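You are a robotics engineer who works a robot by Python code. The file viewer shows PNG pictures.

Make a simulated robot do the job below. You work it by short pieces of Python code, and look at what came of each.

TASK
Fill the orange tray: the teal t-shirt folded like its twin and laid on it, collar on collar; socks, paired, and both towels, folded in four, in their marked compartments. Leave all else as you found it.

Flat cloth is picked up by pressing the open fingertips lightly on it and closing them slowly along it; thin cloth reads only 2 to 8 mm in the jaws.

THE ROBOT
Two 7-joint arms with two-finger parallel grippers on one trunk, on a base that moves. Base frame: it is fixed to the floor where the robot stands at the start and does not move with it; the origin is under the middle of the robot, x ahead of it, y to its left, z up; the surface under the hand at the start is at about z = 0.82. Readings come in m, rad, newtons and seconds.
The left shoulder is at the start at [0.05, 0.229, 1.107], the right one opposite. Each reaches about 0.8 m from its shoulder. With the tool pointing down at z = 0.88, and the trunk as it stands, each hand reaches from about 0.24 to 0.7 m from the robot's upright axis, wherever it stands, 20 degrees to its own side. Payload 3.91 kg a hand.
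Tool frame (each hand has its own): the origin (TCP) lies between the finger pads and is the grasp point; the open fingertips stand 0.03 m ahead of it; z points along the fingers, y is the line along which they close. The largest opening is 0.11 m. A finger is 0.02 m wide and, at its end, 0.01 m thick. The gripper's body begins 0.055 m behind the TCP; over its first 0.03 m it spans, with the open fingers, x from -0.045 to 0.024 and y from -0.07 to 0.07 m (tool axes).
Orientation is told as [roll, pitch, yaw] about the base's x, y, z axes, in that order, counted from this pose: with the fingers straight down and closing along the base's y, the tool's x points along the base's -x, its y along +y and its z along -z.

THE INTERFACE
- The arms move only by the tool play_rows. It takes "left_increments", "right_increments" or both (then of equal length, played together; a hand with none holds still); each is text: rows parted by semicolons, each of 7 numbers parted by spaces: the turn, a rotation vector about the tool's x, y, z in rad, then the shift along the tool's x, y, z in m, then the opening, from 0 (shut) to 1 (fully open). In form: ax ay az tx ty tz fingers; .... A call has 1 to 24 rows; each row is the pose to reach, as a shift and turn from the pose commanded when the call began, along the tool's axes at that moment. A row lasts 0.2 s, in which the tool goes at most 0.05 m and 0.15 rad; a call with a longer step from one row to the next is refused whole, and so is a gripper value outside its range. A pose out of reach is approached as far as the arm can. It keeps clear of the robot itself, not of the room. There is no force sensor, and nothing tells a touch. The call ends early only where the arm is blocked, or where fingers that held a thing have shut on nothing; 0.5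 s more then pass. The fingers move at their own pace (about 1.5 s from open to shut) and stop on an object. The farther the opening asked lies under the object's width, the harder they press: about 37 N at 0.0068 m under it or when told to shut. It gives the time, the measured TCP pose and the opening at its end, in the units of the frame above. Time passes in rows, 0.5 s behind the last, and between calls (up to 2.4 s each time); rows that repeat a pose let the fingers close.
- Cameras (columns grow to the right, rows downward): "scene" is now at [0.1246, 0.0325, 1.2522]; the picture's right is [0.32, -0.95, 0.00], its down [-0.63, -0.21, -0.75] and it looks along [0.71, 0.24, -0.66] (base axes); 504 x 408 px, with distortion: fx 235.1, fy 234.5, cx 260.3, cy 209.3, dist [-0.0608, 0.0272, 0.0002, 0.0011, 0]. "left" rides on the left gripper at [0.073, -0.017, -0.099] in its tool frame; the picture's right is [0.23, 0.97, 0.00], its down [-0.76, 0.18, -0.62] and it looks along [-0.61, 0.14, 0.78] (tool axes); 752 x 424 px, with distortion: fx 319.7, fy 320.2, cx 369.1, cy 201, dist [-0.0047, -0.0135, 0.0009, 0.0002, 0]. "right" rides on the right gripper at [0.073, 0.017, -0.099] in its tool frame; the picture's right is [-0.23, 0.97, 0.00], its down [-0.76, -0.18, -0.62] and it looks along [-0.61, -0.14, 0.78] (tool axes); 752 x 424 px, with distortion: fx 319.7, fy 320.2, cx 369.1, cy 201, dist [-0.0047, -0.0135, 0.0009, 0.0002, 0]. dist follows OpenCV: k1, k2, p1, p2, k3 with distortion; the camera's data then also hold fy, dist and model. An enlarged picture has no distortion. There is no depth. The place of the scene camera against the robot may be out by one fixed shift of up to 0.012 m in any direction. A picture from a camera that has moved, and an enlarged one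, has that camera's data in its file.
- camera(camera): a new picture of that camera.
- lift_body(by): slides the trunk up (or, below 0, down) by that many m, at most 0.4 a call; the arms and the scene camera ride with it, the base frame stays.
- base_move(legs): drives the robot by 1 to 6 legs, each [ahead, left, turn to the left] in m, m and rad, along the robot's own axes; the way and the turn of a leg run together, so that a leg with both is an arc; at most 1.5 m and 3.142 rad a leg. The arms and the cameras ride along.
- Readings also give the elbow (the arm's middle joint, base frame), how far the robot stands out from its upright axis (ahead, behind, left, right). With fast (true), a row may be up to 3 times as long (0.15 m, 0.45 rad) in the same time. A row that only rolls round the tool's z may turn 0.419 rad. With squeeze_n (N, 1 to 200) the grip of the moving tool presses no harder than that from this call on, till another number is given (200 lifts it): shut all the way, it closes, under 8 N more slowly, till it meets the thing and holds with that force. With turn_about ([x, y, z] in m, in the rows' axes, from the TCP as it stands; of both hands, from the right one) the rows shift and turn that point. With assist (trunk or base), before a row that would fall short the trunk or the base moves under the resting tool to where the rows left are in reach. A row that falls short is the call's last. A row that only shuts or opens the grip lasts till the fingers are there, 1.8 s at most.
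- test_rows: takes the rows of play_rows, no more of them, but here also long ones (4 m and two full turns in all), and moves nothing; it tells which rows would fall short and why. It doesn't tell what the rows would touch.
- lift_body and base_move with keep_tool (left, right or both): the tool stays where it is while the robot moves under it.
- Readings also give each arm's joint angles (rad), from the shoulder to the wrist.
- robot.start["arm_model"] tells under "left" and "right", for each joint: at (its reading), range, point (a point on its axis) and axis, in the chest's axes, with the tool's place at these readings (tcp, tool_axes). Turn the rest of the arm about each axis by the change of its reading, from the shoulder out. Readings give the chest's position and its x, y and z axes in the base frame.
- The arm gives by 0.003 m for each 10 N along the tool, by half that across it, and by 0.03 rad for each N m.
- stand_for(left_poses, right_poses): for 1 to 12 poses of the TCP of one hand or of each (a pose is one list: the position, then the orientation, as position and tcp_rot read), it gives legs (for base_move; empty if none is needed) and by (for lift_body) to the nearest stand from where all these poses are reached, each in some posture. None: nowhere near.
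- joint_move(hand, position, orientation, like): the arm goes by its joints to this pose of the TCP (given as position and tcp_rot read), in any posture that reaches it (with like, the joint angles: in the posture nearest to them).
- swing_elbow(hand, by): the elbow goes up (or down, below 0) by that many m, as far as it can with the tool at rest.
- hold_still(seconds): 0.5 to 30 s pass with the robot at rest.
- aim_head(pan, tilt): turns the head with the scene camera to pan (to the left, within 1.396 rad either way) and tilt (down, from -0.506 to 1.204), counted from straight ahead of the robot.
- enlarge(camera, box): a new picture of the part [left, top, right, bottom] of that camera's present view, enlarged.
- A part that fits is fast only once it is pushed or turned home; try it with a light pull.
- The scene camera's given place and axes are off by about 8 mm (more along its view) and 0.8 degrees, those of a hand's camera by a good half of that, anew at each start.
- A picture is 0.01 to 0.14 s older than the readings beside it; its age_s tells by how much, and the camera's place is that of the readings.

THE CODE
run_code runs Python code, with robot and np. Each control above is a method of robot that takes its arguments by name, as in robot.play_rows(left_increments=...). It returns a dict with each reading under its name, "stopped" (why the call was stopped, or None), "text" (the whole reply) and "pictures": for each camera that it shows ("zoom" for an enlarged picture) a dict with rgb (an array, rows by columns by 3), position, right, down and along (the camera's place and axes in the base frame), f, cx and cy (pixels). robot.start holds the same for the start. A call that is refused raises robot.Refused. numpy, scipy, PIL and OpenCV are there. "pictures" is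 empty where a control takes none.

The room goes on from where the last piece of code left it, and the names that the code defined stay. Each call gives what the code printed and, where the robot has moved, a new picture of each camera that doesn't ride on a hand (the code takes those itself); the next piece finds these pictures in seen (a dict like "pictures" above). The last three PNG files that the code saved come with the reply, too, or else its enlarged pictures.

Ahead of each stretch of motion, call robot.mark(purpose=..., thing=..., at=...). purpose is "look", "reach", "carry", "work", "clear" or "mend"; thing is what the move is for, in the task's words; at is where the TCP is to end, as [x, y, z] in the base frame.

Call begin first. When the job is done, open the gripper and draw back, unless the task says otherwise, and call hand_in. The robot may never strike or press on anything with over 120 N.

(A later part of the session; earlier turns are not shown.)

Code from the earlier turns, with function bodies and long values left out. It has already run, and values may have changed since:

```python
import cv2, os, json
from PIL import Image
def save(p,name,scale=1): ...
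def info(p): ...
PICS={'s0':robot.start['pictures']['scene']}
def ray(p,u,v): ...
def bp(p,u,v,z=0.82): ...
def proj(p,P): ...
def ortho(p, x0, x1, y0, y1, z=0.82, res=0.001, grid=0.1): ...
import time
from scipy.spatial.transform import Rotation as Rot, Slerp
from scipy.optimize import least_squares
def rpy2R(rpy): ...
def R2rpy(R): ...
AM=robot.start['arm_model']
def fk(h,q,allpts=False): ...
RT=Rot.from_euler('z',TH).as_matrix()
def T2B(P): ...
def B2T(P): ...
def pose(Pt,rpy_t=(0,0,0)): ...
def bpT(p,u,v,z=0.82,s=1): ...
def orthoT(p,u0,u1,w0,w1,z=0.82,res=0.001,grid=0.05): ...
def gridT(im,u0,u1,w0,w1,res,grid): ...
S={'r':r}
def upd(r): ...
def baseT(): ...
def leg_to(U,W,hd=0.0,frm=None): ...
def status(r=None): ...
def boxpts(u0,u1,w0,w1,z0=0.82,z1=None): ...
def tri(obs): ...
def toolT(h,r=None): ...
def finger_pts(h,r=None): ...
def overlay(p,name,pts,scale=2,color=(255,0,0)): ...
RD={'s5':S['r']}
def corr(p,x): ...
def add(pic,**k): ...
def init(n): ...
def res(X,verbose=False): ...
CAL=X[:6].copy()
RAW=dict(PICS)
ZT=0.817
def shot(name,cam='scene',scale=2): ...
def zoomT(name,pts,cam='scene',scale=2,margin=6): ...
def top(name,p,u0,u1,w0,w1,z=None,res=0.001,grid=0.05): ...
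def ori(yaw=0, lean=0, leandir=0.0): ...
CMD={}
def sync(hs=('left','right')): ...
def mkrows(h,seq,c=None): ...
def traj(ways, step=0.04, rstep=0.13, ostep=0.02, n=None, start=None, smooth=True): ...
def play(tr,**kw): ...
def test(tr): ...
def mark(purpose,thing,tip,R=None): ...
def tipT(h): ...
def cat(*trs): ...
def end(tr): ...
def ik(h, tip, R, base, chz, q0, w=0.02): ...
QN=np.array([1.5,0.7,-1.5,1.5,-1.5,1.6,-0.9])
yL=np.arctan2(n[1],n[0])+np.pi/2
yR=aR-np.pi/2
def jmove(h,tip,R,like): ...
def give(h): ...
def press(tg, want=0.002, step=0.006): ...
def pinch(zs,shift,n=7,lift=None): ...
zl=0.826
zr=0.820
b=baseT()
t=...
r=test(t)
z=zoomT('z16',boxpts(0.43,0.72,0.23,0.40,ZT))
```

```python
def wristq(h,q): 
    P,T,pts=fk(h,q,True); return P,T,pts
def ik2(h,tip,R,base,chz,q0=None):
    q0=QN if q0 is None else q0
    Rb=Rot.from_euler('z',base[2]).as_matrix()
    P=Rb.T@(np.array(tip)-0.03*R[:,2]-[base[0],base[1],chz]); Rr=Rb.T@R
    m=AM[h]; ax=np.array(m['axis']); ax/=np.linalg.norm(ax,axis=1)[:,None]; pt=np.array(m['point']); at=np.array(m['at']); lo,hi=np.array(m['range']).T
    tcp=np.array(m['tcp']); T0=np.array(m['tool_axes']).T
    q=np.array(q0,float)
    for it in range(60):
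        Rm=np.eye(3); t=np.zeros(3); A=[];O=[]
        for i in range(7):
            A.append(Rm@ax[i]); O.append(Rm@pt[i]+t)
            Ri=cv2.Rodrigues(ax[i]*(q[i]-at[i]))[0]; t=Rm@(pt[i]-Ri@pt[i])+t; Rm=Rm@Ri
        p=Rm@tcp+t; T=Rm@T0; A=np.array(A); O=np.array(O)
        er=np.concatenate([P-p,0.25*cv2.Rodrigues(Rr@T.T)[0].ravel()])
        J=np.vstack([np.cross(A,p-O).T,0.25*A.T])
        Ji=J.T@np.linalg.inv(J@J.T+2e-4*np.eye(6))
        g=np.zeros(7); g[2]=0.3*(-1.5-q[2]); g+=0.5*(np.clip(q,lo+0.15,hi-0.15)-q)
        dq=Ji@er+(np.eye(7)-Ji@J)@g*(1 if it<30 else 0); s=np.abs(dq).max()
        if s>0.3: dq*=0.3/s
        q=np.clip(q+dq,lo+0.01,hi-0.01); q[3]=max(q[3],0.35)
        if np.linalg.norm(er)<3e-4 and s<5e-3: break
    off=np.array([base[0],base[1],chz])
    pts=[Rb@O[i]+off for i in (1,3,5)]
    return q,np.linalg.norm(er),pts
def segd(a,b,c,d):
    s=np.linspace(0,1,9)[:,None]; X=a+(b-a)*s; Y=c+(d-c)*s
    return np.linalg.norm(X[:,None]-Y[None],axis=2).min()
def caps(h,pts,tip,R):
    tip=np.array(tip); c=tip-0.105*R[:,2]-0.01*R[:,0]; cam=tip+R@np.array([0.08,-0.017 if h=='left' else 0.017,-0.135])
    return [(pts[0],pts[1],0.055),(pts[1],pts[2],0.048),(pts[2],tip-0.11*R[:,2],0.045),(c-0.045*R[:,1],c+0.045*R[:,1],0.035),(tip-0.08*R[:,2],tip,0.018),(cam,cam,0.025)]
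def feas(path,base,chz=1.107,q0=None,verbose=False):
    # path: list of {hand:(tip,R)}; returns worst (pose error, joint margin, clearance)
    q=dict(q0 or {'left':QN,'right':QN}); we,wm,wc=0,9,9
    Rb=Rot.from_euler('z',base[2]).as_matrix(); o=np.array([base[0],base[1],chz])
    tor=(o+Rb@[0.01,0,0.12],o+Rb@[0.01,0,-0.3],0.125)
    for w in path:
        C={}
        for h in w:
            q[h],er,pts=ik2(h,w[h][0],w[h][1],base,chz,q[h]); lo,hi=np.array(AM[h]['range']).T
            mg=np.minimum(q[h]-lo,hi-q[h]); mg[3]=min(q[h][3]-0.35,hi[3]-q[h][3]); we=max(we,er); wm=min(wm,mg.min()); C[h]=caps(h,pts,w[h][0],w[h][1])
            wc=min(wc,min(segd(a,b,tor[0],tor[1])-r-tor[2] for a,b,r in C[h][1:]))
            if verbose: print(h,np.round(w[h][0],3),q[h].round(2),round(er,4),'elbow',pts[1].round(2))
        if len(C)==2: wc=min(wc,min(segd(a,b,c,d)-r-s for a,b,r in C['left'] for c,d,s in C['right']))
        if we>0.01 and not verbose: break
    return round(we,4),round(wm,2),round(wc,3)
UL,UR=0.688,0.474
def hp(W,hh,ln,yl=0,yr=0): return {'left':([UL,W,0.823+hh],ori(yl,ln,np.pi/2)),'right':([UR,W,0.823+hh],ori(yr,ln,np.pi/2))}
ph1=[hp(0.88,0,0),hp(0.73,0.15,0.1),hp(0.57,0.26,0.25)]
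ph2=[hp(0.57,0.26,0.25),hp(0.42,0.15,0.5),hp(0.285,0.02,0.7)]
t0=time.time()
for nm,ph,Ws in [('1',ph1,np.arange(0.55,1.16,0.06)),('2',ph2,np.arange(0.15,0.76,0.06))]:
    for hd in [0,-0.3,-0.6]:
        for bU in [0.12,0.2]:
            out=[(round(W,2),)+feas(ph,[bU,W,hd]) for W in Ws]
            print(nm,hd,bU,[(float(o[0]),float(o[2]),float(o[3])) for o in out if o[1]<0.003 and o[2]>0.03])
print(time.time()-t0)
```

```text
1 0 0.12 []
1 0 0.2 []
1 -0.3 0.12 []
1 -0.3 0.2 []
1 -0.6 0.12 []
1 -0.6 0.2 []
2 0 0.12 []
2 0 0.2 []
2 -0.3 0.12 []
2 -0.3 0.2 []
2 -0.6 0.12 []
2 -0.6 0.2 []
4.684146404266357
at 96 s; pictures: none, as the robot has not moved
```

```python
print(feas(ph1,[0.15,0.73,0],verbose=True))
print(feas(ph1,[0.15,0.9,-0.5],verbose=True))
print(feas(ph2,[0.15,0.33,0],verbose=True))
```

```text
left [0.688 0.88  0.823] [ 1.41  0.51 -1.53  1.37 -1.7   1.51 -2.29] 0.0 elbow [0.48 1.09 1.06]
right [0.474 0.88  0.823] [ 1.33 -0.19 -1.56  1.51 -1.81  1.61 -1.45] 0.0 elbow [0.49 0.58 1.04]
left [0.688 0.73  0.973] [ 1.69  0.02 -1.47  1.   -1.58  1.8  -2.17] 0.0 elbow [0.51 0.94 1.15]
right [0.474 0.73  0.973] [ 1.75  0.36 -1.45  2.04 -1.35  1.56 -1.45] 0.0 elbow [0.49 0.41 1.16]
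left [0.688 0.57  1.083] [ 1.92 -0.39 -1.61  0.35 -1.77  1.89 -2.99] 0.2005 elbow [0.46 0.82 1.2 ]
right [0.474 0.57  1.083] [ 2.09  0.99 -1.47  2.12 -0.95  1.62 -1.9 ] 0.0 elbow [0.36 0.25 1.2 ]
(np.float64(0.2005), np.float64(0.0), np.float64(0.056))
left [0.688 0.88  0.823] [ 1.39  0.85 -1.53  1.68 -1.7   1.49 -1.81] 0.0 elbow [0.6  1.17 1.07]
right [0.474 0.88  0.823] [ 1.31 -0.16 -1.57  1.64 -1.82  1.63 -1.84] 0.0 elbow [0.37 0.6  1.03]
left [0.688 0.73  0.973] [ 1.68  0.28 -1.48  1.11 -1.55  1.83 -1.81] 0.0 elbow [0.6  0.99 1.14]
right [0.474 0.73  0.973] [ 1.72  0.33 -1.46  1.84 -1.34  1.6  -2.1 ] 0.0 elbow [0.31 0.46 1.15]
left [0.688 0.57  1.083] [ 1.8  -0.39 -1.64  0.35 -1.84  1.77 -2.99] 0.271 elbow [0.48 0.83 1.17]
right [0.474 0.57  1.083] [ 1.93  0.66 -1.47  1.56 -1.05  1.76 -2.62] 0.0 elbow [0.21 0.41 1.2 ]
(np.float64(0.271), np.float64(0.0), np.float64(0.001))
left [0.688 0.57  1.083] [ 1.96  0.51 -1.6   1.21 -1.51  2.   -2.48] 0.0002 elbow [0.46 0.69 1.21]
right [0.474 0.57  1.083] [ 2.08 -0.33 -1.46  1.16 -1.09  1.45 -1.59] 0.0 elbow [0.45 0.22 1.25]
left [0.688 0.42  0.973] [ 1.74  0.05 -1.66  1.04 -1.68  2.   -2.22] 0.0001 elbow [0.51 0.55 1.16]
right [0.474 0.42  0.973] [ 1.76  0.35 -1.55  2.04 -1.44  1.07 -1.42] 0.0 elbow [0.49 0.01 1.17]
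left [0.688 0.285 0.843] [ 1.38 -0.39 -1.56  0.35 -2.28  1.73 -2.64] 0.1123 elbow [0.47 0.42 1.05]
right [0.474 0.285 0.843] [ 1.2   0.96 -1.53  2.27 -1.69  0.84 -1.91] 0.0 elbow [ 0.38 -0.14  1.04]
(np.float64(0.1123), np.float64(0.0), np.float64(-0.004))
at 96 s; pictures: none, as the robot has not moved
```

```python
def rng_scan(fn,base,chz=1.107,ds=np.arange(-0.7,0.71,0.04)):
    ok=[]
    for d in ds:
        f=feas([fn(d)],base,chz)
        if f[0]<0.002 and f[1]>0.03 and f[2]>0.005: ok.append(round(float(d),2))
    return (ok[0],ok[-1],len(ok)) if ok else None
def hp2(W,hh,ln,yl,yr,swap=False):
    a,b_=(UR,UL) if swap else (UL,UR)
    return {'left':([a,W,0.823+hh],ori(yl,ln,np.pi/2)),'right':([b_,W,0.823+hh],ori(yr,ln,np.pi/2))}
for swap,hds in [(False,[0,-0.4,-0.8,-1.2]),(True,[0,0.4,0.8,1.2])]:
  for hd in hds:
    for bU in [0.14,0.22]:
        yl,yr=(0,0)
        if not swap and hd<-0.3: yl,yr=0,-np.pi
        if swap and hd>0.3: yl,yr=np.pi,0
        print(swap,hd,bU,[rng_scan(lambda d:hp2(d,hh,ln,yl,yr,swap),[bU,0,hd]) for hh,ln in [(0,0),(0.25,0.2),(0.02,0.7)]])
```

```text
False 0 0.14 [(-0.1, 0.18, 8), (0.02, 0.18, 5), (0.06, 0.34, 5)]
False 0 0.22 [(-0.1, 0.18, 8), (-0.1, 0.22, 9), None]
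False -0.4 0.14 [None, None, None]
False -0.4 0.22 [None, None, None]
False -0.8 0.14 [None, None, None]
False -0.8 0.22 [None, None, None]
False -1.2 0.14 [None, None, None]
False -1.2 0.22 [None, None, None]
True 0 0.14 [(-0.18, 0.1, 8), (-0.14, 0.1, 7), None]
True 0 0.22 [(-0.18, 0.1, 8), (-0.14, 0.18, 9), None]
True 0.4 0.14 [None, None, None]
True 0.4 0.22 [None, None, None]
True 0.8 0.14 [None, None, None]
True 0.8 0.22 [None, None, None]
True 1.2 0.14 [None, None, None]
True 1.2 0.22 [None, None, None]
at 96 s; pictures: none, as the robot has not moved
```

```python
def seed(h,tip,R,base,chz):
    q=QN.copy(); Rb=Rot.from_euler('z',base[2]).as_matrix()
    best=None
    for q7 in (-2.0,0.0,2.0):
        q[6]=q7; s=ik2(h,tip,R,base,chz,q)
        if best is None or s[1]<best[1]: best=s
        if s[1]<5e-4: break
    return best[0]
_feas=feas
def feas2(path,base,chz=1.107,verbose=False):
    return _feas(path,base,chz,q0={h:seed(h,*path[0][h][:2],base,chz) for h in path[0]},verbose=verbose)
def rng_scan(fn,base,chz=1.107,ds=np.arange(-0.6,0.61,0.04)):
    ok=[]
    for d in ds:
        f=feas2([fn(d)],base,chz)
        if f[0]<0.002 and f[1]>0.03 and f[2]>0.005: ok.append(round(float(d),2))
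    return (ok[0],ok[-1],len(ok)) if ok else None
for swap,hds in [(False,[-0.3,-0.7]),(True,[0.3,0.7])]:
  for hd in hds:
    for bU in [0.14,0.22]:
        yl,yr=((np.pi,0) if not swap else (0,np.pi))
        print(swap,hd,bU,[rng_scan(lambda d:hp2(d,hh,ln,yl,yr,swap),[bU,0,hd]) for hh,ln in [(0,0),(0.25,0.2),(0.02,0.7)]])
```

```text
False -0.3 0.14 [(-0.2, 0.08, 8), None, None]
False -0.3 0.22 [(-0.24, 0.08, 9), (-0.12, 0.04, 5), None]
False -0.7 0.14 [(-0.32, -0.04, 8), None, None]
False -0.7 0.22 [(-0.36, 0.0, 10), None, None]
True 0.3 0.14 [(-0.08, 0.2, 8), (-0.04, 0.2, 7), None]
True 0.3 0.22 [(-0.08, 0.24, 9), (-0.08, 0.28, 10), None]
True 0.7 0.14 [(0.04, 0.32, 8), (0.08, 0.32, 7), (0.36, 0.44, 3)]
True 0.7 0.22 [(0.0, 0.36, 10), (0.04, 0.4, 10), (0.44, 0.52, 3)]
at 96 s; pictures: none, as the robot has not moved
```

```python
UL,UR=0.698,0.468
def hp(W,hh,ln): return {'left':([UL,W-0.012,0.826+hh],ori(np.pi,ln,np.pi/2)),'right':([UR,W,0.824+hh],ori(np.pi,ln,np.pi/2))}
ph1=[hp(0.87,0,0),hp(0.86,0.12,0),hp(0.85,0.23,0.0),hp(0.72,0.26,0.2),hp(0.66,0.22,0.4)]
ph2=[hp(0.66,0.22,0.4),hp(0.55,0.12,0.55),hp(0.43,0.02,0.65)]
ph3=[hp(0.43,0.02,0.65),hp(0.36,0.01,0.1),hp(0.42,0.0,0)]
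for nm,ph,Ws in [('1',ph1,np.arange(0.6,0.8,0.02)),('2',ph2,np.arange(0.26,0.5,0.02)),('3',ph3,np.arange(0.2,0.46,0.02))]:
    for bU in [0.15,0.18,0.21]:
        out=[(round(W,2),)+feas2(ph,[bU,W,0]) for W in Ws]
        print(nm,bU,[(float(o[0]),float(o[2]),float(o[3])) for o in out if o[1]<0.003])
```

```text
1 0.15 []
1 0.18 []
1 0.21 [(0.68, 0.01, 0.024), (0.7, 0.01, 0.033)]
2 0.15 [(0.38, 0.01, -0.014)]
2 0.18 [(0.38, 0.01, -0.011), (0.4, 0.01, -0.004), (0.42, 0.01, 0.004)]
2 0.21 [(0.38, 0.01, -0.014), (0.4, 0.01, -0.007), (0.42, 0.01, 0.001), (0.44, 0.01, 0.009)]
3 0.15 [(0.22, 0.03, 0.042), (0.24, 0.02, 0.048), (0.26, 0.02, 0.053), (0.28, 0.02, 0.053), (0.3, 0.02, 0.053), (0.32, 0.02, 0.053), (0.34, 0.03, 0.052), (0.36, 0.05, 0.05), (0.38, 0.07, 0.046)]
3 0.18 [(0.22, 0.01, 0.057), (0.24, 0.01, 0.063), (0.26, 0.01, 0.065), (0.28, 0.01, 0.066), (0.3, 0.01, 0.066), (0.32, 0.01, 0.066), (0.34, 0.01, 0.065), (0.36, 0.01, 0.064), (0.38, 0.01, 0.061), (0.4, 0.01, 0.058), (0.42, 0.01, 0.054)]
3 0.21 [(0.22, 0.01, 0.052), (0.24, 0.01, 0.06), (0.26, 0.01, 0.069), (0.28, 0.01, 0.076), (0.3, 0.01, 0.075), (0.32, 0.01, 0.076), (0.34, 0.01, 0.076), (0.36, 0.01, 0.076), (0.38, 0.01, 0.076), (0.4, 0.01, 0.073), (0.42, 0.01, 0.07), (0.44, 0.01, 0.065)]
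at 96 s; pictures: none, as the robot has not moved
```

```python
phA=[hp(0.87,0,0),hp(0.82,0.12,0),hp(0.70,0.25,0.05)]
phB=[hp(0.70,0.25,0.05),hp(0.62,0.26,0.1),hp(0.50,0.17,0.2)]
phC=[hp(0.50,0.17,0.2),hp(0.42,0.10,0.4),hp(0.345,0.02,0.58),hp(0.29,0.01,0.1),hp(0.33,0,0)]
for nm,ph,Ws in [('A',phA,np.arange(0.62,0.78,0.02)),('B',phB,np.arange(0.40,0.58,0.02)),('C',phC,np.arange(0.18,0.36,0.02))]:
    for bU,cz in [(0.16,1.107),(0.16,1.17),(0.19,1.17)]:
        out=[(round(W,2),)+feas2(ph,[bU,W,0],cz) for W in Ws]
        print(nm,bU,cz,[(float(o[0]),float(o[2]),float(o[3])) for o in out if o[1]<0.003])
```

```text
A 0.16 1.107 [(0.68, 0.07, 0.051), (0.7, 0.12, 0.05), (0.72, 0.12, 0.048), (0.74, 0.12, 0.044)]
A 0.16 1.17 [(0.68, 0.07, 0.05), (0.7, 0.14, 0.056), (0.72, 0.2, 0.061), (0.74, 0.2, 0.059), (0.76, 0.15, 0.056), (0.78, 0.04, 0.05)]
A 0.19 1.17 [(0.68, 0.07, 0.065), (0.7, 0.14, 0.07), (0.72, 0.2, 0.074), (0.74, 0.2, 0.073), (0.76, 0.2, 0.072), (0.78, 0.17, 0.069)]
B 0.16 1.107 [(0.5, 0.07, 0.008), (0.52, 0.09, 0.016), (0.54, 0.09, 0.023)]
B 0.16 1.17 [(0.48, 0.01, 0.015), (0.5, 0.07, 0.023), (0.52, 0.14, 0.03), (0.54, 0.15, 0.038), (0.56, 0.05, 0.046)]
B 0.19 1.17 [(0.5, 0.07, 0.021), (0.52, 0.13, 0.029), (0.54, 0.17, 0.037), (0.56, 0.13, 0.046)]
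C 0.16 1.107 [(0.26, 0.05, 0.01), (0.28, 0.06, 0.017), (0.3, 0.07, 0.024), (0.32, 0.08, 0.032)]
C 0.16 1.17 [(0.26, 0.05, 0.033), (0.28, 0.12, 0.038), (0.3, 0.11, 0.045)]
C 0.19 1.17 [(0.26, 0.04, 0.03), (0.28, 0.09, 0.036), (0.3, 0.1, 0.043), (0.32, 0.11, 0.05), (0.34, 0.04, 0.058)]
at 96 s; pictures: none, as the robot has not moved
```

```python
z=PICS['z17']
for nm,uv in dict(cornerF=(352,100),seamF=(362,187),collarF=(231,205),tipF=(177,230)).items(): print(nm,bpT(z,*uv,ZT+0.005,2).round(3))
z=PICS['z15']
for nm,uv in dict(cornerN=(103,472),seamN=(197,405),tipN=(107,425),hemN=(955,560),hemF=(858,304)).items(): print(nm,bpT(z,*uv,ZT+0.005,2).round(3))
mark('reach','teal t-shirt (shoulders)',[0.698,0.853,0.826])
upd(robot.lift_body(by=0.06))
r=upd(robot.base_move(legs=[leg_to(0.18,0.72)])); sync(); status()
OP=0.032
gL=np.array([0.697,0.850]); gR=np.array([0.468,0.863])
t=traj({'left':[([0.69,0.86,0.93],ori(2.7),OP),([*gL,0.87],ori(np.pi),OP),([*gL,0.846],ori(np.pi),OP)],
        'right':[([0.475,0.78,0.93],ori(-2.7),OP),([*gR,0.87],ori(-np.pi),OP),([*gR,0.844],ori(-np.pi),OP)]},step=[0.045,0.035,0.015],rstep=0.14)
r=test(t)
if 'every row' in r['text']:
    play(t); status()
    a=shot('hl1','left',1); b_=shot('hr1','right',1)
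    z=zoomT('z14',boxpts(0.42,0.74,0.78,0.95),scale=0); overlay(z,'z14',np.vstack([finger_pts('left'),finger_pts('right')]))
```

```text
cornerF [0.721 0.893 0.822]
seamF [0.669 0.864 0.822]
collarF [0.653 0.91  0.822]
tipF [0.637 0.924 0.822]
cornerN [0.447 0.903 0.822]
seamN [0.517 0.864 0.822]
tipN [0.489 0.93  0.822]
hemN [0.445 0.24  0.822]
hemF [0.718 0.233 0.822]
t=100.1 stopped=None base=[ 0.179  0.713 -0.004] chestz=1.1667
 left: T=[0.6125 0.901  1.04  ] rpyT=[ 0.004 -0.004  1.436] open=0.0396 elbowT=[0.457 1.152 1.181] q=[1.618, 0.81, -1.426, 1.885, -1.484, 1.735, -0.621]
 right: T=[0.592  0.4416 1.0397] rpyT=[ 0.002  0.    -1.023] open=0.04 elbowT=[0.394 0.221 1.178] q=[1.618, 1.075, -1.421, 1.972, -1.475, 1.737, -1.21]
test 17 : every row is in reach
rows 17 err {'left': [0.0004, 0.0001, 0.0004], 'right': [0.0001, 0.0004, -0.0006]} open {'left': 0.0335, 'right': 0.031}
t=104.0 stopped=None base=[ 0.179  0.713 -0.004] chestz=1.1673
 left: T=[0.6975 0.8502 0.8764] rpyT=[ 5.000e-03 -2.000e-03  3.141e+00] open=0.0335 elbowT=[0.503 1.077 1.109] q=[1.361, 0.51, -1.574, 1.426, -1.733, 1.436, 0.925]
 right: T=[0.4681 0.8634 0.8734] rpyT=[2.000e-03 1.000e-03 3.141e+00] open=0.031 elbowT=[0.522 0.572 1.111] q=[1.393, -0.222, -1.759, 1.571, -1.749, 1.426, 1.824]
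at 104 s; pictures: scene, hl1.png, hr1.png, z14.png
```

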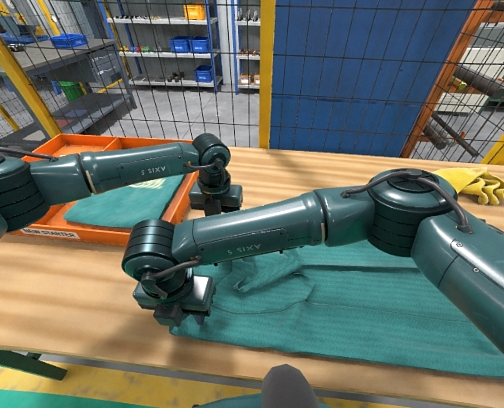

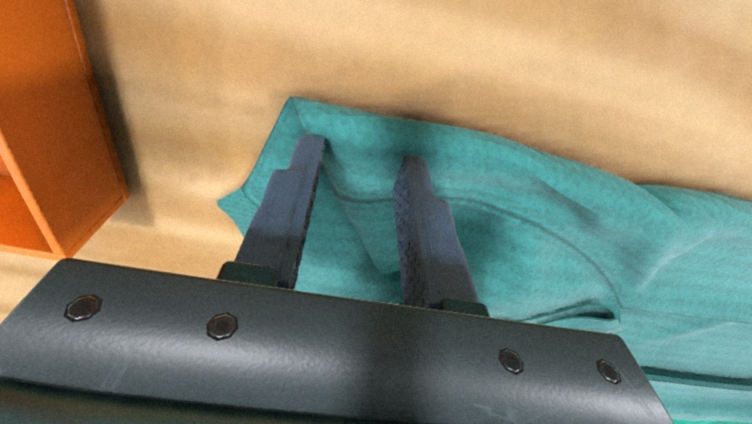

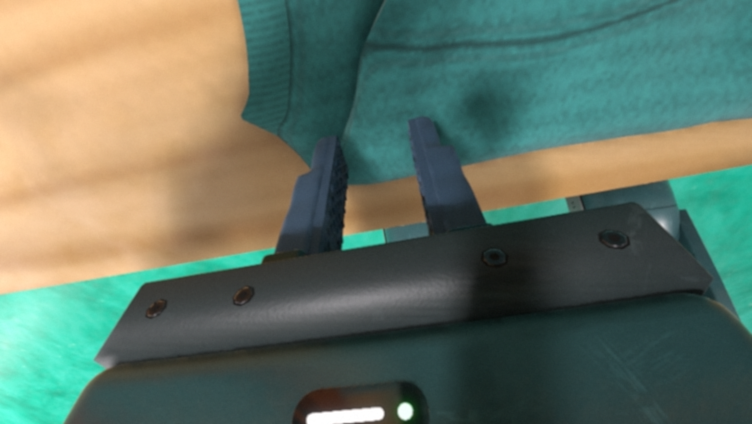

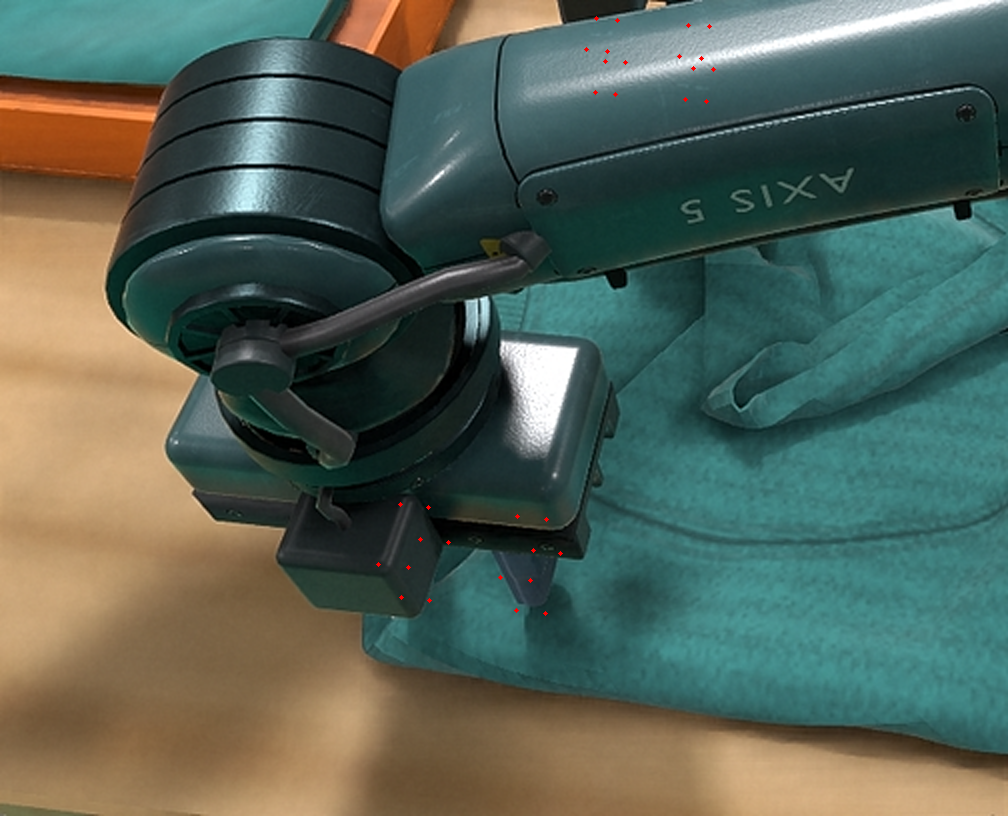

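```python
zl_=robot.enlarge(camera='left',box=[260,110,480,234])['pictures']['zoom']; RAW['zl']=zl_; RD['zl']=S['r']
zr_=robot.enlarge(camera='right',box=[270,95,490,219])['pictures']['zoom']; RAW['zr']=zr_; RD['zr']=S['r']
overlay(zl_,'zl',finger_pts('left')[[0,1,3,8,9,11]],scale=1); overlay(zr_,'zr',finger_pts('right')[[0,1,3,8,9,11]],scale=1)
print(proj(zl_,finger_pts('left')[[0,1,3,8,9,11]]@RT.T).round(), proj(zr_,finger_pts('right')[[0,1,3,8,9,11]]@RT.T).round())
```

```text
[[517. 120.]
 [588. 135.]
 [475. 240.]
 [270.  67.]
 [193.  51.]
 [246. 195.]] [[443. 112.]
 [520.  96.]
 [467. 241.]
 [213. 160.]
 [142. 176.]
 [254. 282.]]
at 104 s; pictures: zl.png, zr.png
```

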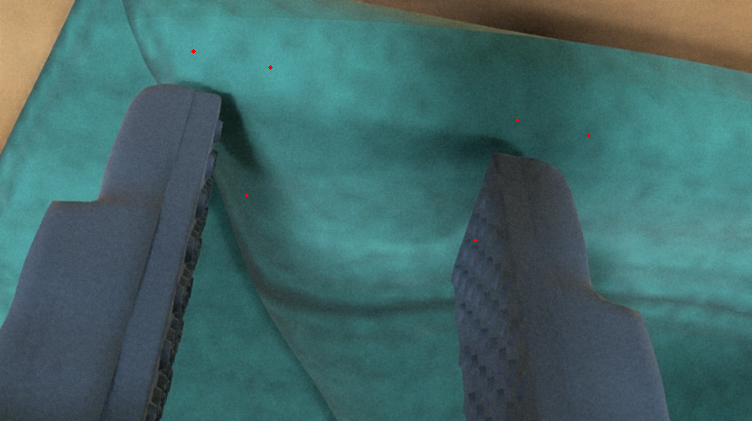

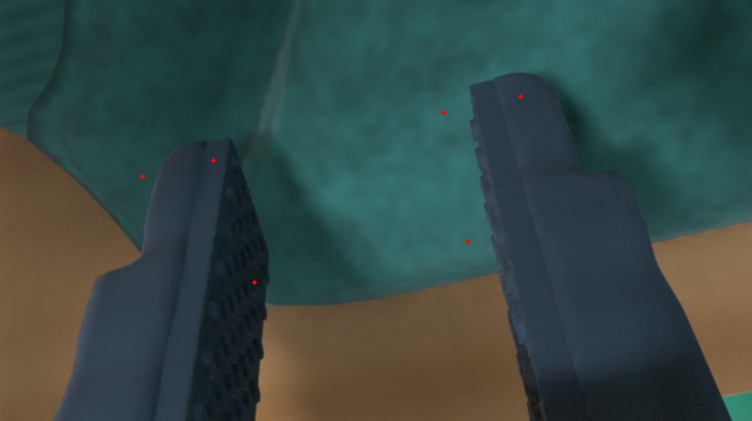

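```python
def camtool(p,h,r):
    P,R=toolT(h,r); Rb=RT@R; q=dict(p); q['position']=Rb.T@(np.array(p['position'])-RT@P)
    for k in ('right','down','along'): q[k]=Rb.T@np.array(p[k])
    return q
HC={}
for h,zn,full,obs,obs0 in [('left','zl','hl1',[((0.01,1),(492,153)),((0.01,-1),(221,95)),((-0.01,1),(452,277))],[((0.01,-1),(230,120)),((0.01,1),(485,173)),((-0.01,1),(469,208))]),
                 ('right','zr','hr1',[((0.01,1),(471,85)),((0.01,-1),(232,138)),((-0.01,-1),(268,260))],[((0.01,-1),(258,154)),((0.01,1),(501,99)),((-0.01,-1),(273,184))])]:
    qz=camtool(RAW[zn],h,RD[zn]); qf=camtool(RAW[full],h,RD[full]); o=RD[zn][h+'_opening']/2
    def f(x):
        out=[]
        for (fx,s),uv in obs: out+=list((proj(corr(qz,x[:6]),[fx,s*(o+x[6]),0.03])[0]-uv)/3)
        for (fx,s),uv in obs0: out+=list((proj(corr(qf,x[:6]),[fx,s*(0.055+x[6]),0.03])[0]-uv)/1.5)
        return np.array(out+list(x[:3]/0.007)+list(x[3:6]/0.005)+[x[6]/0.002])
    s=least_squares(f,np.zeros(7)); HC[h]=s.x[:6]; print(h,s.x.round(4),s.fun[:12].round(1))
def shot(name,cam='scene',scale=2):
    p=robot.camera(camera=cam)['pictures'][cam]; RAW[name]=p; RD[name]=S['r']
    p=corr(p,CAL if cam=='scene' else HC[cam]); PICS[name]=p
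    if scale: save(p,name+'.png',scale)
    return p
def handtop(h,z=None,half=0.09,c=None,res=0.0004,name=None,fing=None):
    p=shot('h'+h,h,0); c=tipT(h) if c is None else c; z=ZT+0.008 if z is None else z
    u0,u1,w0,w1=c[0]-half,c[0]+half,c[1]-half,c[1]+half
    im=orthoT(p,u0,u1,w0,w1,z=z,res=res,grid=0.02)
    F=finger_pts(h)
    for idx in ([0,1,2,3],[8,9,10,11]):
        cv2.polylines(im,[np.array([[(w1-F[i][1])/res,(u1-F[i][0])/res] for i in idx]).round().astype(np.int32)],True,(255,0,0),1)
    if name: Image.fromarray(im).save(name+'.png')
    return im
Image.fromarray(np.hstack([handtop('left',0.830),handtop('right',0.826)])).save('ht.png')
```

```text
left [ 0.0032 -0.0004 -0.0016  0.0048 -0.0049  0.0065  0.0008] [ 0.5  0.5 -0.   0.8 -0.3 -0.1  0.  -0.7  0.6 -0.3 -0.9 -1.3]
right [-0.0011 -0.0015  0.0013 -0.0028  0.0034 -0.001   0.0008] [ 0.2 -0.  -0.6 -0.3  0.6 -0.3 -0.7 -0.9 -0.2  0.8  0.7  1.4]
Traceback (most recent call last):
  File "code53", line 30, in <module>
    Image.fromarray(np.hstack([handtop('left',0.830),handtop('right',0.826)])).save('ht.png')
                    ~~~~~~~~~^^^^^^^^^^^^^^^^^^^^^^^^^^^^^^^^^^^^^^^^^^^^^^^^
ValueError: all the input array dimensions except for the concatenation axis must match exactly, but along dimension 0, the array at index 0 has size 450 and the array at index 1 has size 451
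at 104 s; pictures: none, as the robot has not moved
```

```python
def hst(ims,name):
    H=min(i.shape[0] for i in ims); Image.fromarray(np.hstack([i[:H] for i in ims])).save(name+'.png')
hst([handtop('left',0.830),handtop('right',0.826)],'ht')
```

```text
at 104 s; pictures: ht.png
```

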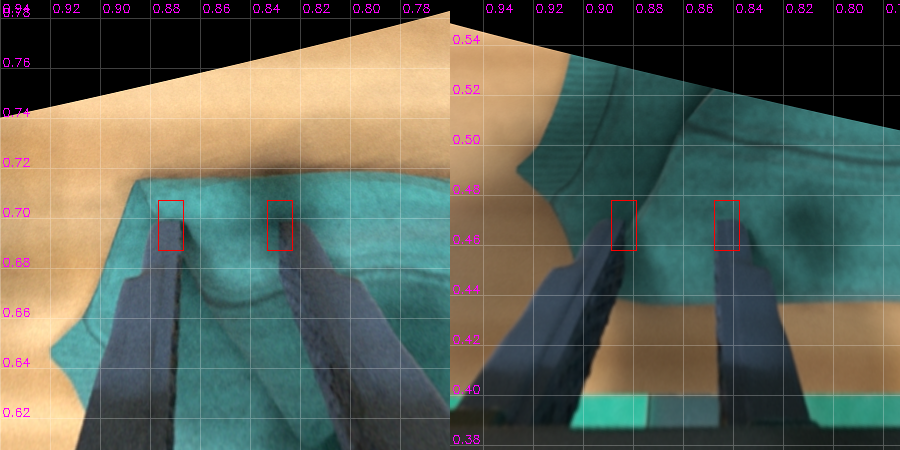

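```python
gL=np.array([0.698,0.847]); gR=np.array([0.461,0.857])
zs=press({'left':([*gL,0.824],ori(np.pi),OP),'right':([*gR,0.822],ori(-np.pi),OP)},step=0.008); print(zs)
mark('work','teal t-shirt (pinch the shoulders)',[*gL,0.86])
pinch(zs,{'left':[0,-0.010],'right':[0,-0.010]},lift={'left':[0,-0.008,0.035],'right':[0,-0.008,0.035]}); status()
a=shot('hl1','left',1); b_=shot('hr1','right',1)
```

```text
rows 3 err {'left': [0.0007, -0.0018, 0.0041], 'right': [0.0002, 0.0007, 0.0015]} open {'left': 0.0317, 'right': 0.031}
{'left': np.float64(0.8261025349462993), 'right': np.float64(0.8215001949996088)}
rows 13 err {'left': [0.0002, 0.0006, -0.0004], 'right': [0.0006, 0.0007, 0.0006]} open {'left': 0.0043, 'right': 0.0032}
t=108.4 stopped=None base=[ 0.179  0.713 -0.004] chestz=1.1674
 left: T=[0.6981 0.8297 0.8907] rpyT=[3.000e-03 5.000e-03 3.139e+00] open=0.0043 elbowT=[0.51  1.064 1.114] q=[1.382, 0.464, -1.562, 1.421, -1.73, 1.466, 0.96]
 right: T=[0.4615 0.8396 0.8871] rpyT=[-4.000e-03  3.000e-03 -3.139e+00] open=0.0032 elbowT=[0.53  0.549 1.119] q=[1.421, -0.145, -1.742, 1.702, -1.742, 1.44, 1.868]
at 109 s; pictures: scene, hl1.png, hr1.png
```

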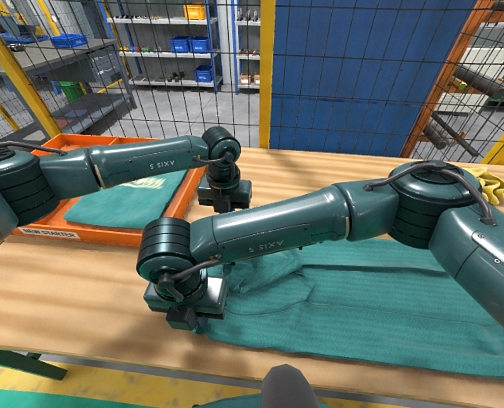

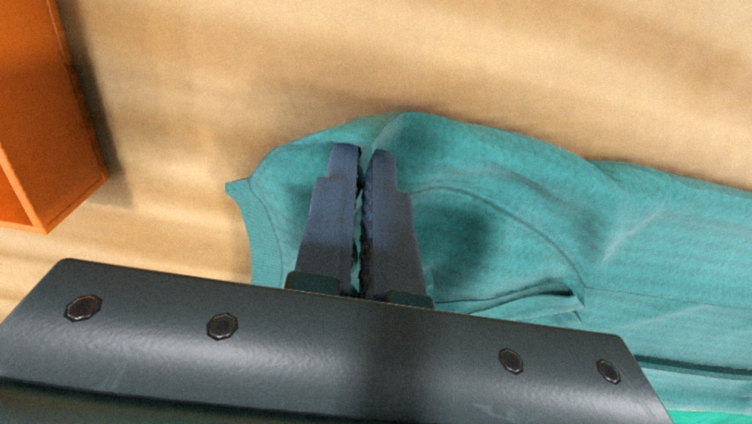

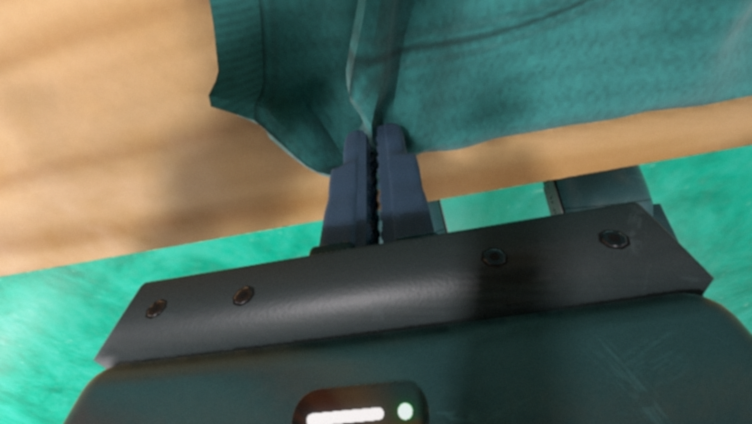

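```python
z1=robot.enlarge(camera='left',box=[210,80,520,255])['pictures']['zoom']; save(z1,'zl.png')
z2_=robot.enlarge(camera='right',box=[200,50,510,225])['pictures']['zoom']; save(z2_,'zr.png')
z=zoomT('z14',boxpts(0.42,0.52,0.78,0.93,ZT,0.86))
```

```text
at 109 s; pictures: zl.png, zr.png, z14.png
```

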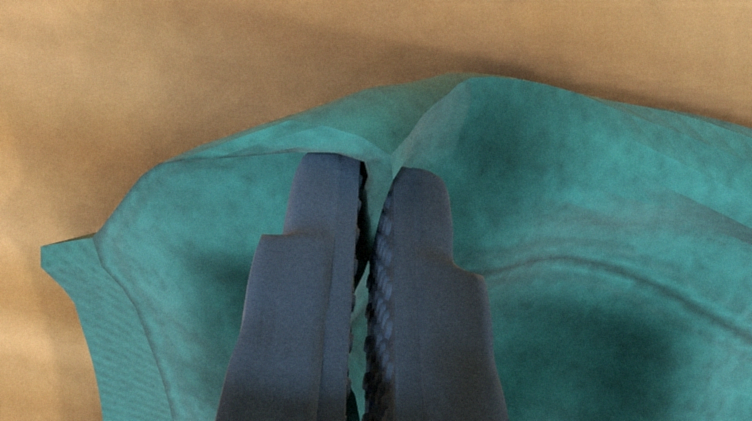

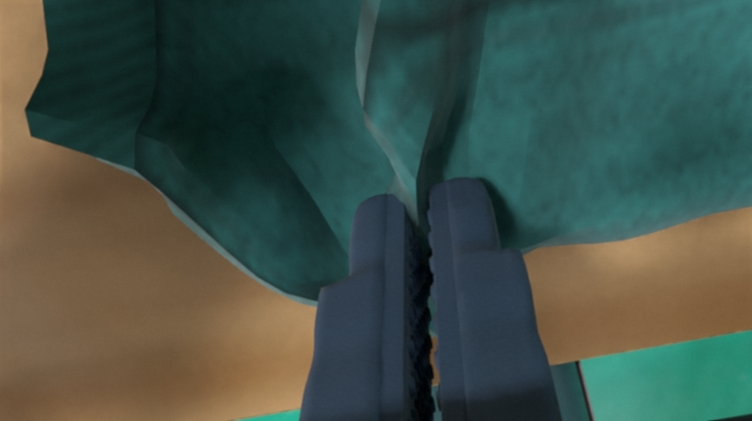

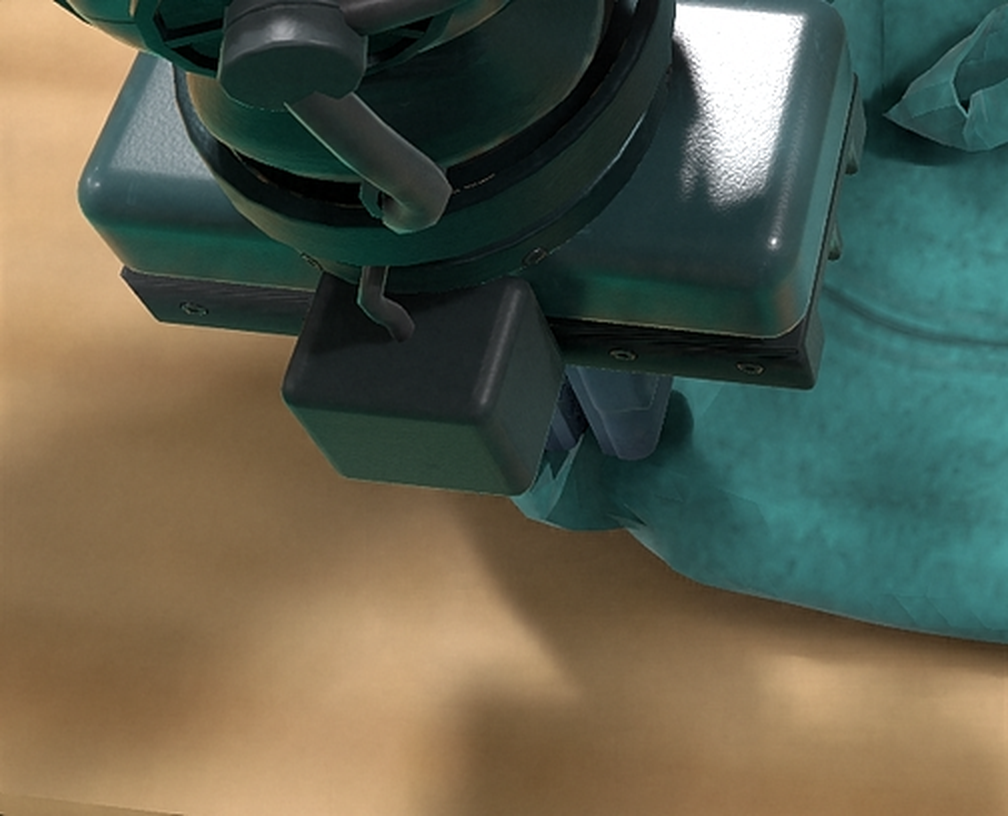

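```python
t=traj({'left':[([0.702,0.80,0.826+0.12],ori(np.pi),0),([0.704,0.735,0.826+0.205],ori(np.pi,0.04,np.pi/2),0)],'right':[([0.457,0.81,0.824+0.12],ori(np.pi),0),([0.455,0.745,0.824+0.205],ori(np.pi,0.04,np.pi/2),0)]},step=0.025)
mark('work','teal t-shirt (fold in half)',t['left'][-1][0])
r=test(t)
if 'every row' in r['text']:
    play(t); status()
    a=shot('hl1','left',1); b_=shot('hr1','right',1); p=shot('s8')
```

```text
test 9 : every row is in reach
rows 9 err {'left': [-0.0007, -0.0, 0.0005], 'right': [0.0003, -0.0003, 0.0004]} open {'left': 0.0043, 'right': 0.0032}
t=110.9 stopped=None base=[ 0.179  0.713 -0.004] chestz=1.1674
 left: T=[0.7032 0.7338 1.0615] rpyT=[-0.037  0.004  3.137] open=0.0043 elbowT=[0.537 0.973 1.2  ] q=[1.669, 0.161, -1.44, 1.196, -1.555, 1.772, 1.037]
 right: T=[0.4552 0.7435 1.0594] rpyT=[-4.200e-02  2.000e-03 -3.139e+00] open=0.0032 elbowT=[0.536 0.45  1.202] q=[1.672, 0.175, -1.37, 2.065, -1.393, 1.676, 1.909]
at 111 s; pictures: scene, hl1.png, hr1.png, s8.png
```

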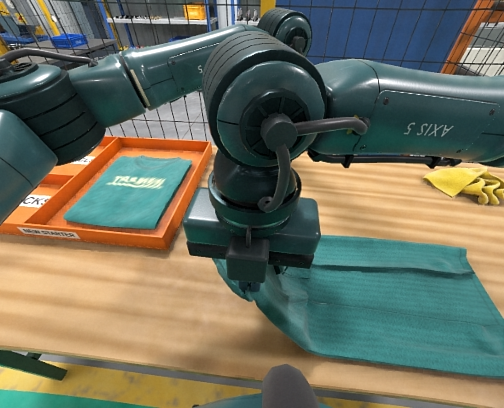

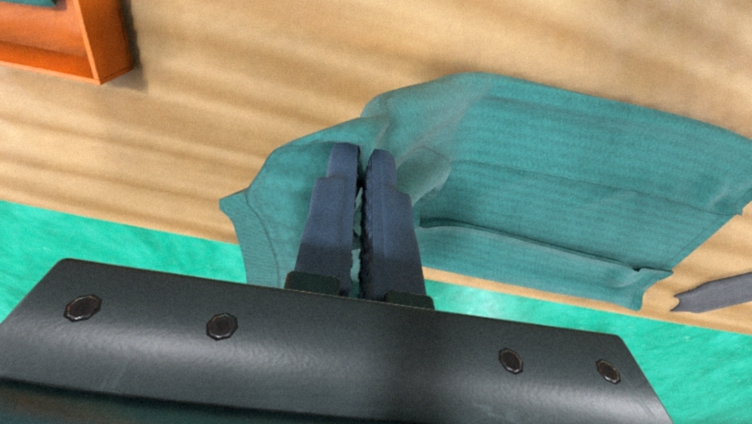

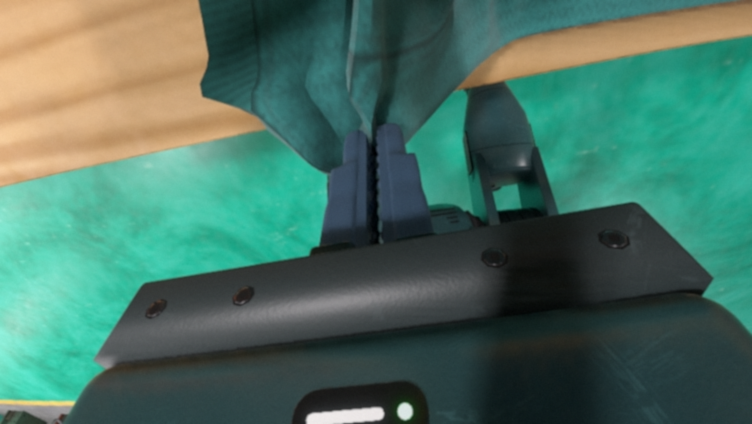

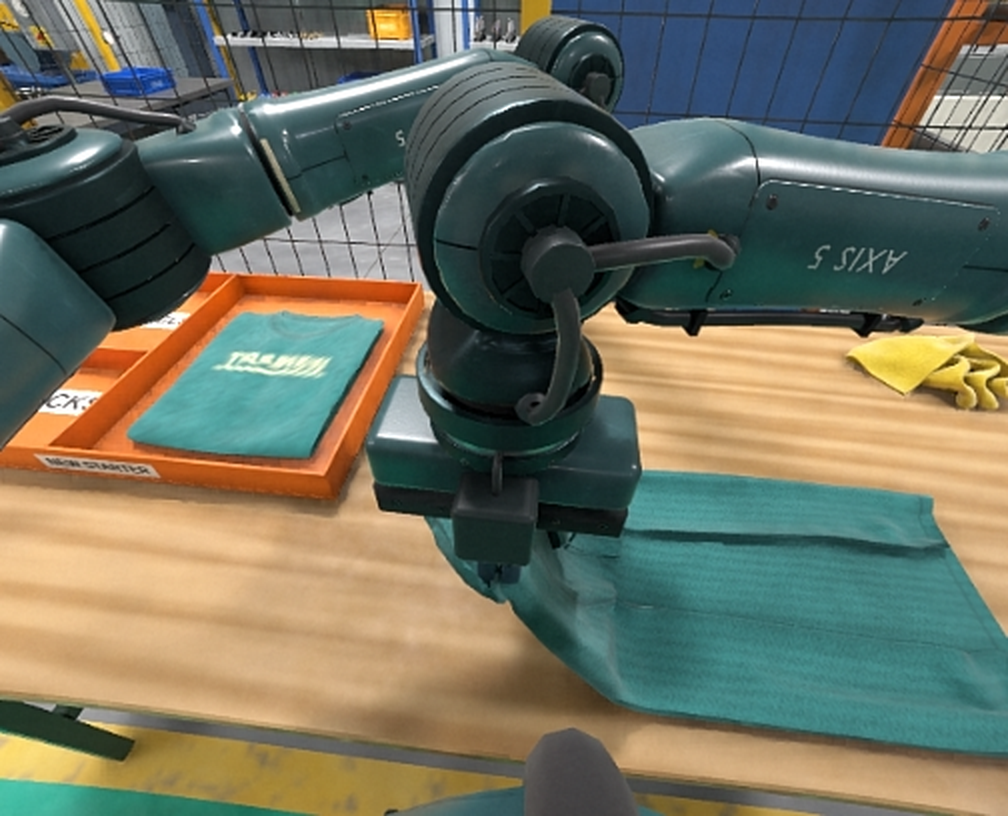

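```python
r=upd(robot.base_move(legs=[leg_to(0.18,0.535)],keep_tool='both')); sync(); status()
z=zoomT('z15',boxpts(0.42,0.76,0.2,0.8,ZT,ZT+0.15)); top('o1',z,0.35,0.85,0.15,0.85,z=ZT+0.006)
```

```text
t=115.5 stopped=None base=[0.18  0.54  0.004] chestz=1.1672
 left: T=[0.7036 0.7342 1.0607] rpyT=[-0.035  0.005  3.137] open=0.0043 elbowT=[0.492 0.932 1.19 ] q=[1.648, 0.63, -1.421, 1.463, -1.559, 1.794, 0.829]
 right: T=[0.4558 0.7453 1.058 ] rpyT=[-3.700e-02  2.000e-03  3.136e+00] open=0.0032 elbowT=[0.506 0.444 1.215] q=[1.733, -0.387, -1.431, 1.401, -1.445, 1.635, 1.812]
at 116 s; pictures: scene, z15.png, o1.png
```

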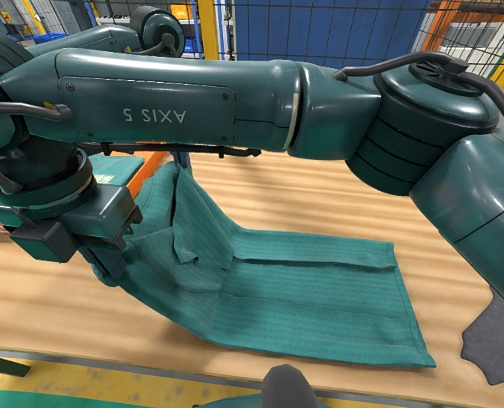

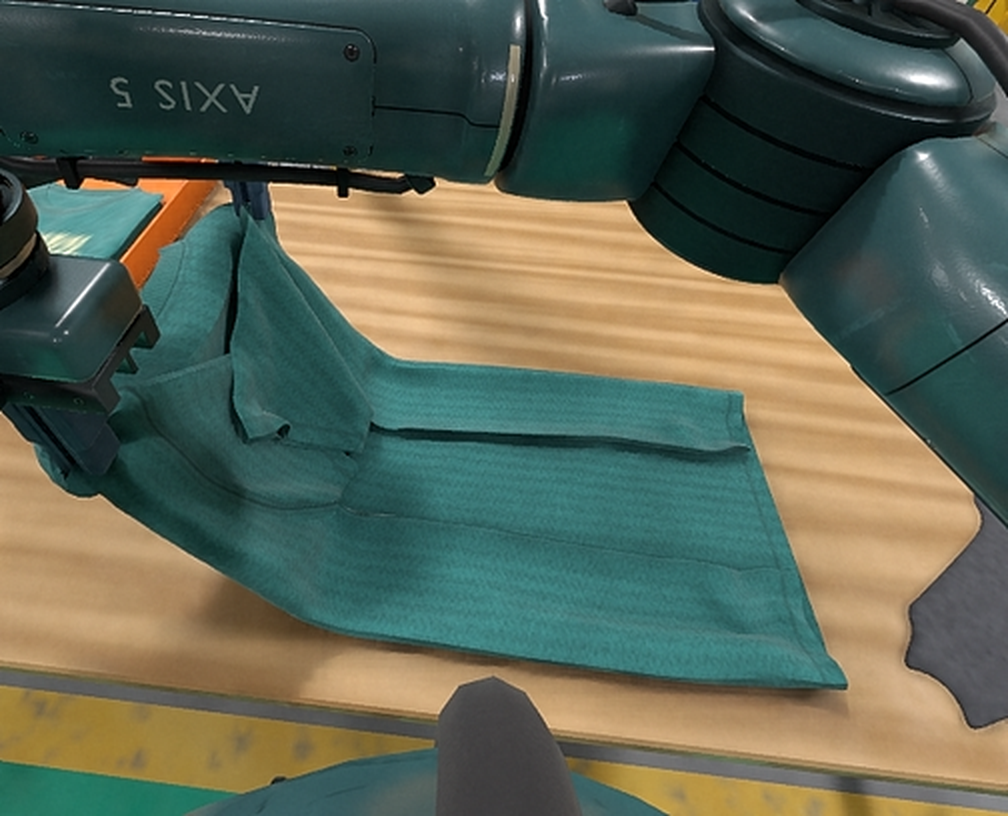

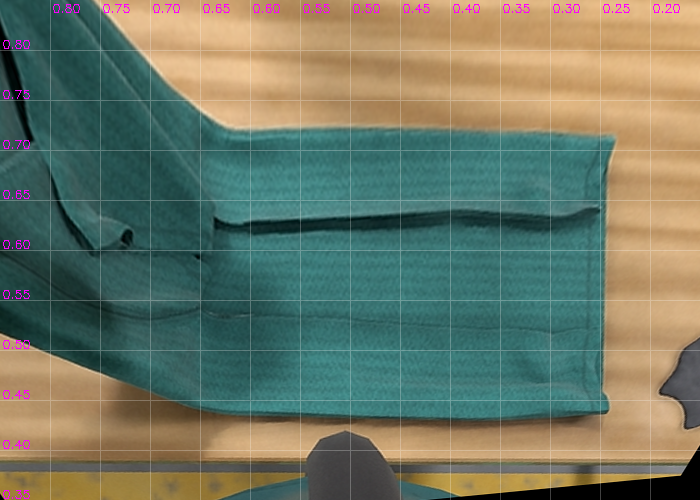

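```python
def hw(W,hh,ln,o=0): return ([0.703,W+0.004,0.828+hh],ori(np.pi,ln,np.pi/2),o),([0.453,W-0.004,0.824+hh],ori(np.pi,ln,np.pi/2),o)
def two(lst): return {'left':[a for a,b in lst],'right':[b for a,b in lst]}
t=traj(two([hw(0.65,0.228,0.1),hw(0.575,0.225,0.16),hw(0.515,0.188,0.24)]),step=0.025)
mark('work','teal t-shirt (fold in half)',[0.703,0.33,0.85])
r=test(t)
if 'every row' in r['text']:
    play(t); status()
    p=shot('s8')
    print(feas2([{h:CMD[h][:2] for h in CMD}],[0.18,0.295,0],1.167,verbose=True))
```

```text
test 11 : every row is in reach
rows 11 err {'left': [-0.0005, -0.0005, -0.0002], 'right': [-0.0007, -0.0005, -0.0001]} open {'left': 0.0043, 'right': 0.0032}
t=118.6 stopped=None base=[0.181 0.54  0.004] chestz=1.1674
 left: T=[0.7024 0.5113 1.0449] rpyT=[-2.430e-01  3.000e-03 -3.139e+00] open=0.0043 elbowT=[0.531 0.713 1.226] q=[1.773, -0.105, -1.705, 0.941, -1.445, 1.772, 1.021]
 right: T=[0.4524 0.5034 1.041 ] rpyT=[-2.390e-01 -3.000e-03  3.141e+00] open=0.0032 elbowT=[0.509 0.17  1.162] q=[1.532, 0.52, -1.3, 2.34, -1.477, 1.543, 1.827]
left [0.703 0.519 1.016] [ 1.67  0.6  -1.52  1.46 -1.66  1.87  0.84] 0.0 elbow [0.5  0.68 1.19]
right [0.453 0.511 1.012] [ 1.76 -0.26 -1.52  1.59 -1.46  1.34  1.87] 0.0 elbow [0.52 0.17 1.22]
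(np.float64(0.0), np.float64(0.14), np.float64(0.03))
at 119 s; pictures: scene, s8.png
```

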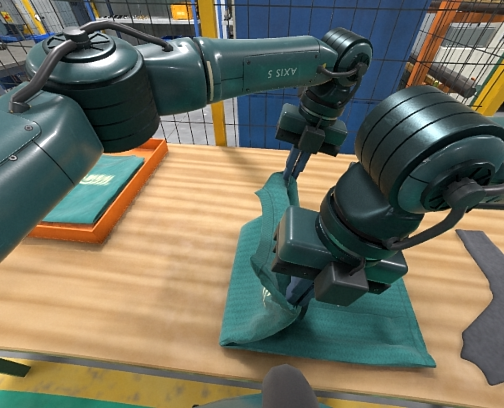

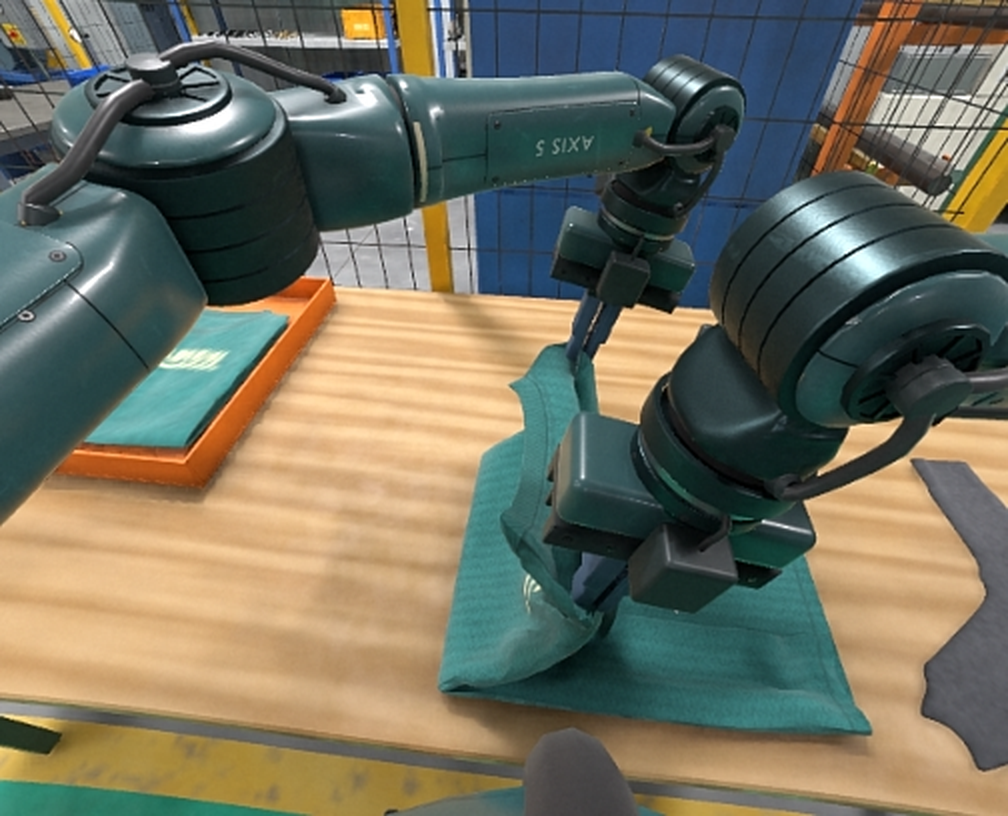

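```python
print(bpT(PICS['s8'],440,688,ZT+0.008,2),bpT(PICS['s8'],483,453,ZT+0.012,2))
r=upd(robot.base_move(legs=[leg_to(0.18,0.30)],keep_tool='both')); sync(); status()
t=traj(two([hw(0.43,0.115,0.42),hw(0.365,0.058,0.55),hw(0.335,0.032,0.58)]),step=0.022)
r=test(t)
if 'every row' in r['text']:
    play(t); status()
    z=zoomT('z15',boxpts(0.42,0.76,0.2,0.62,ZT,ZT+0.05)); top('o1',z,0.35,0.85,0.1,0.75,z=ZT+0.010)
    a=shot('hl1','left',1)
```

```text
[0.43799948 0.62635097 0.825     ] [0.72162572 0.62931294 0.829     ]
t=124.9 stopped=None base=[0.181 0.294 0.002] chestz=1.1675
 left: T=[0.703  0.509  1.0447] rpyT=[-0.239  0.004  3.139] open=0.0043 elbowT=[0.493 0.68  1.229] q=[1.815, 0.592, -1.742, 1.47, -1.527, 1.737, 0.848]
 right: T=[0.4531 0.5009 1.0415] rpyT=[-2.410e-01  2.000e-03  3.141e+00] open=0.0032 elbowT=[0.522 0.166 1.183] q=[1.613, -0.271, -1.417, 1.6, -1.6, 1.484, 1.873]
test 12 : every row is in reach
rows 12 err {'left': [-0.0008, 0.0006, -0.0003], 'right': [-0.0006, 0.0007, 0.0005]} open {'left': 0.0043, 'right': 0.0032}
t=128.1 stopped=None base=[0.181 0.294 0.002] chestz=1.1672
 left: T=[0.7021 0.3231 0.8848] rpyT=[-5.810e-01  2.000e-03  3.141e+00] open=0.0043 elbowT=[0.53  0.448 1.134] q=[1.484, -0.182, -1.943, 0.824, -1.696, 1.747, 1.019]
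 right: T=[0.4525 0.3153 0.8816] rpyT=[-5.800e-01 -3.000e-03 -3.139e+00] open=0.0032 elbowT=[ 0.479 -0.087  1.066] q=[1.199, 0.576, -1.71, 2.26, -2.122, 0.941, 1.749]
at 129 s; pictures: scene, z15.png, o1.png, hl1.png
```

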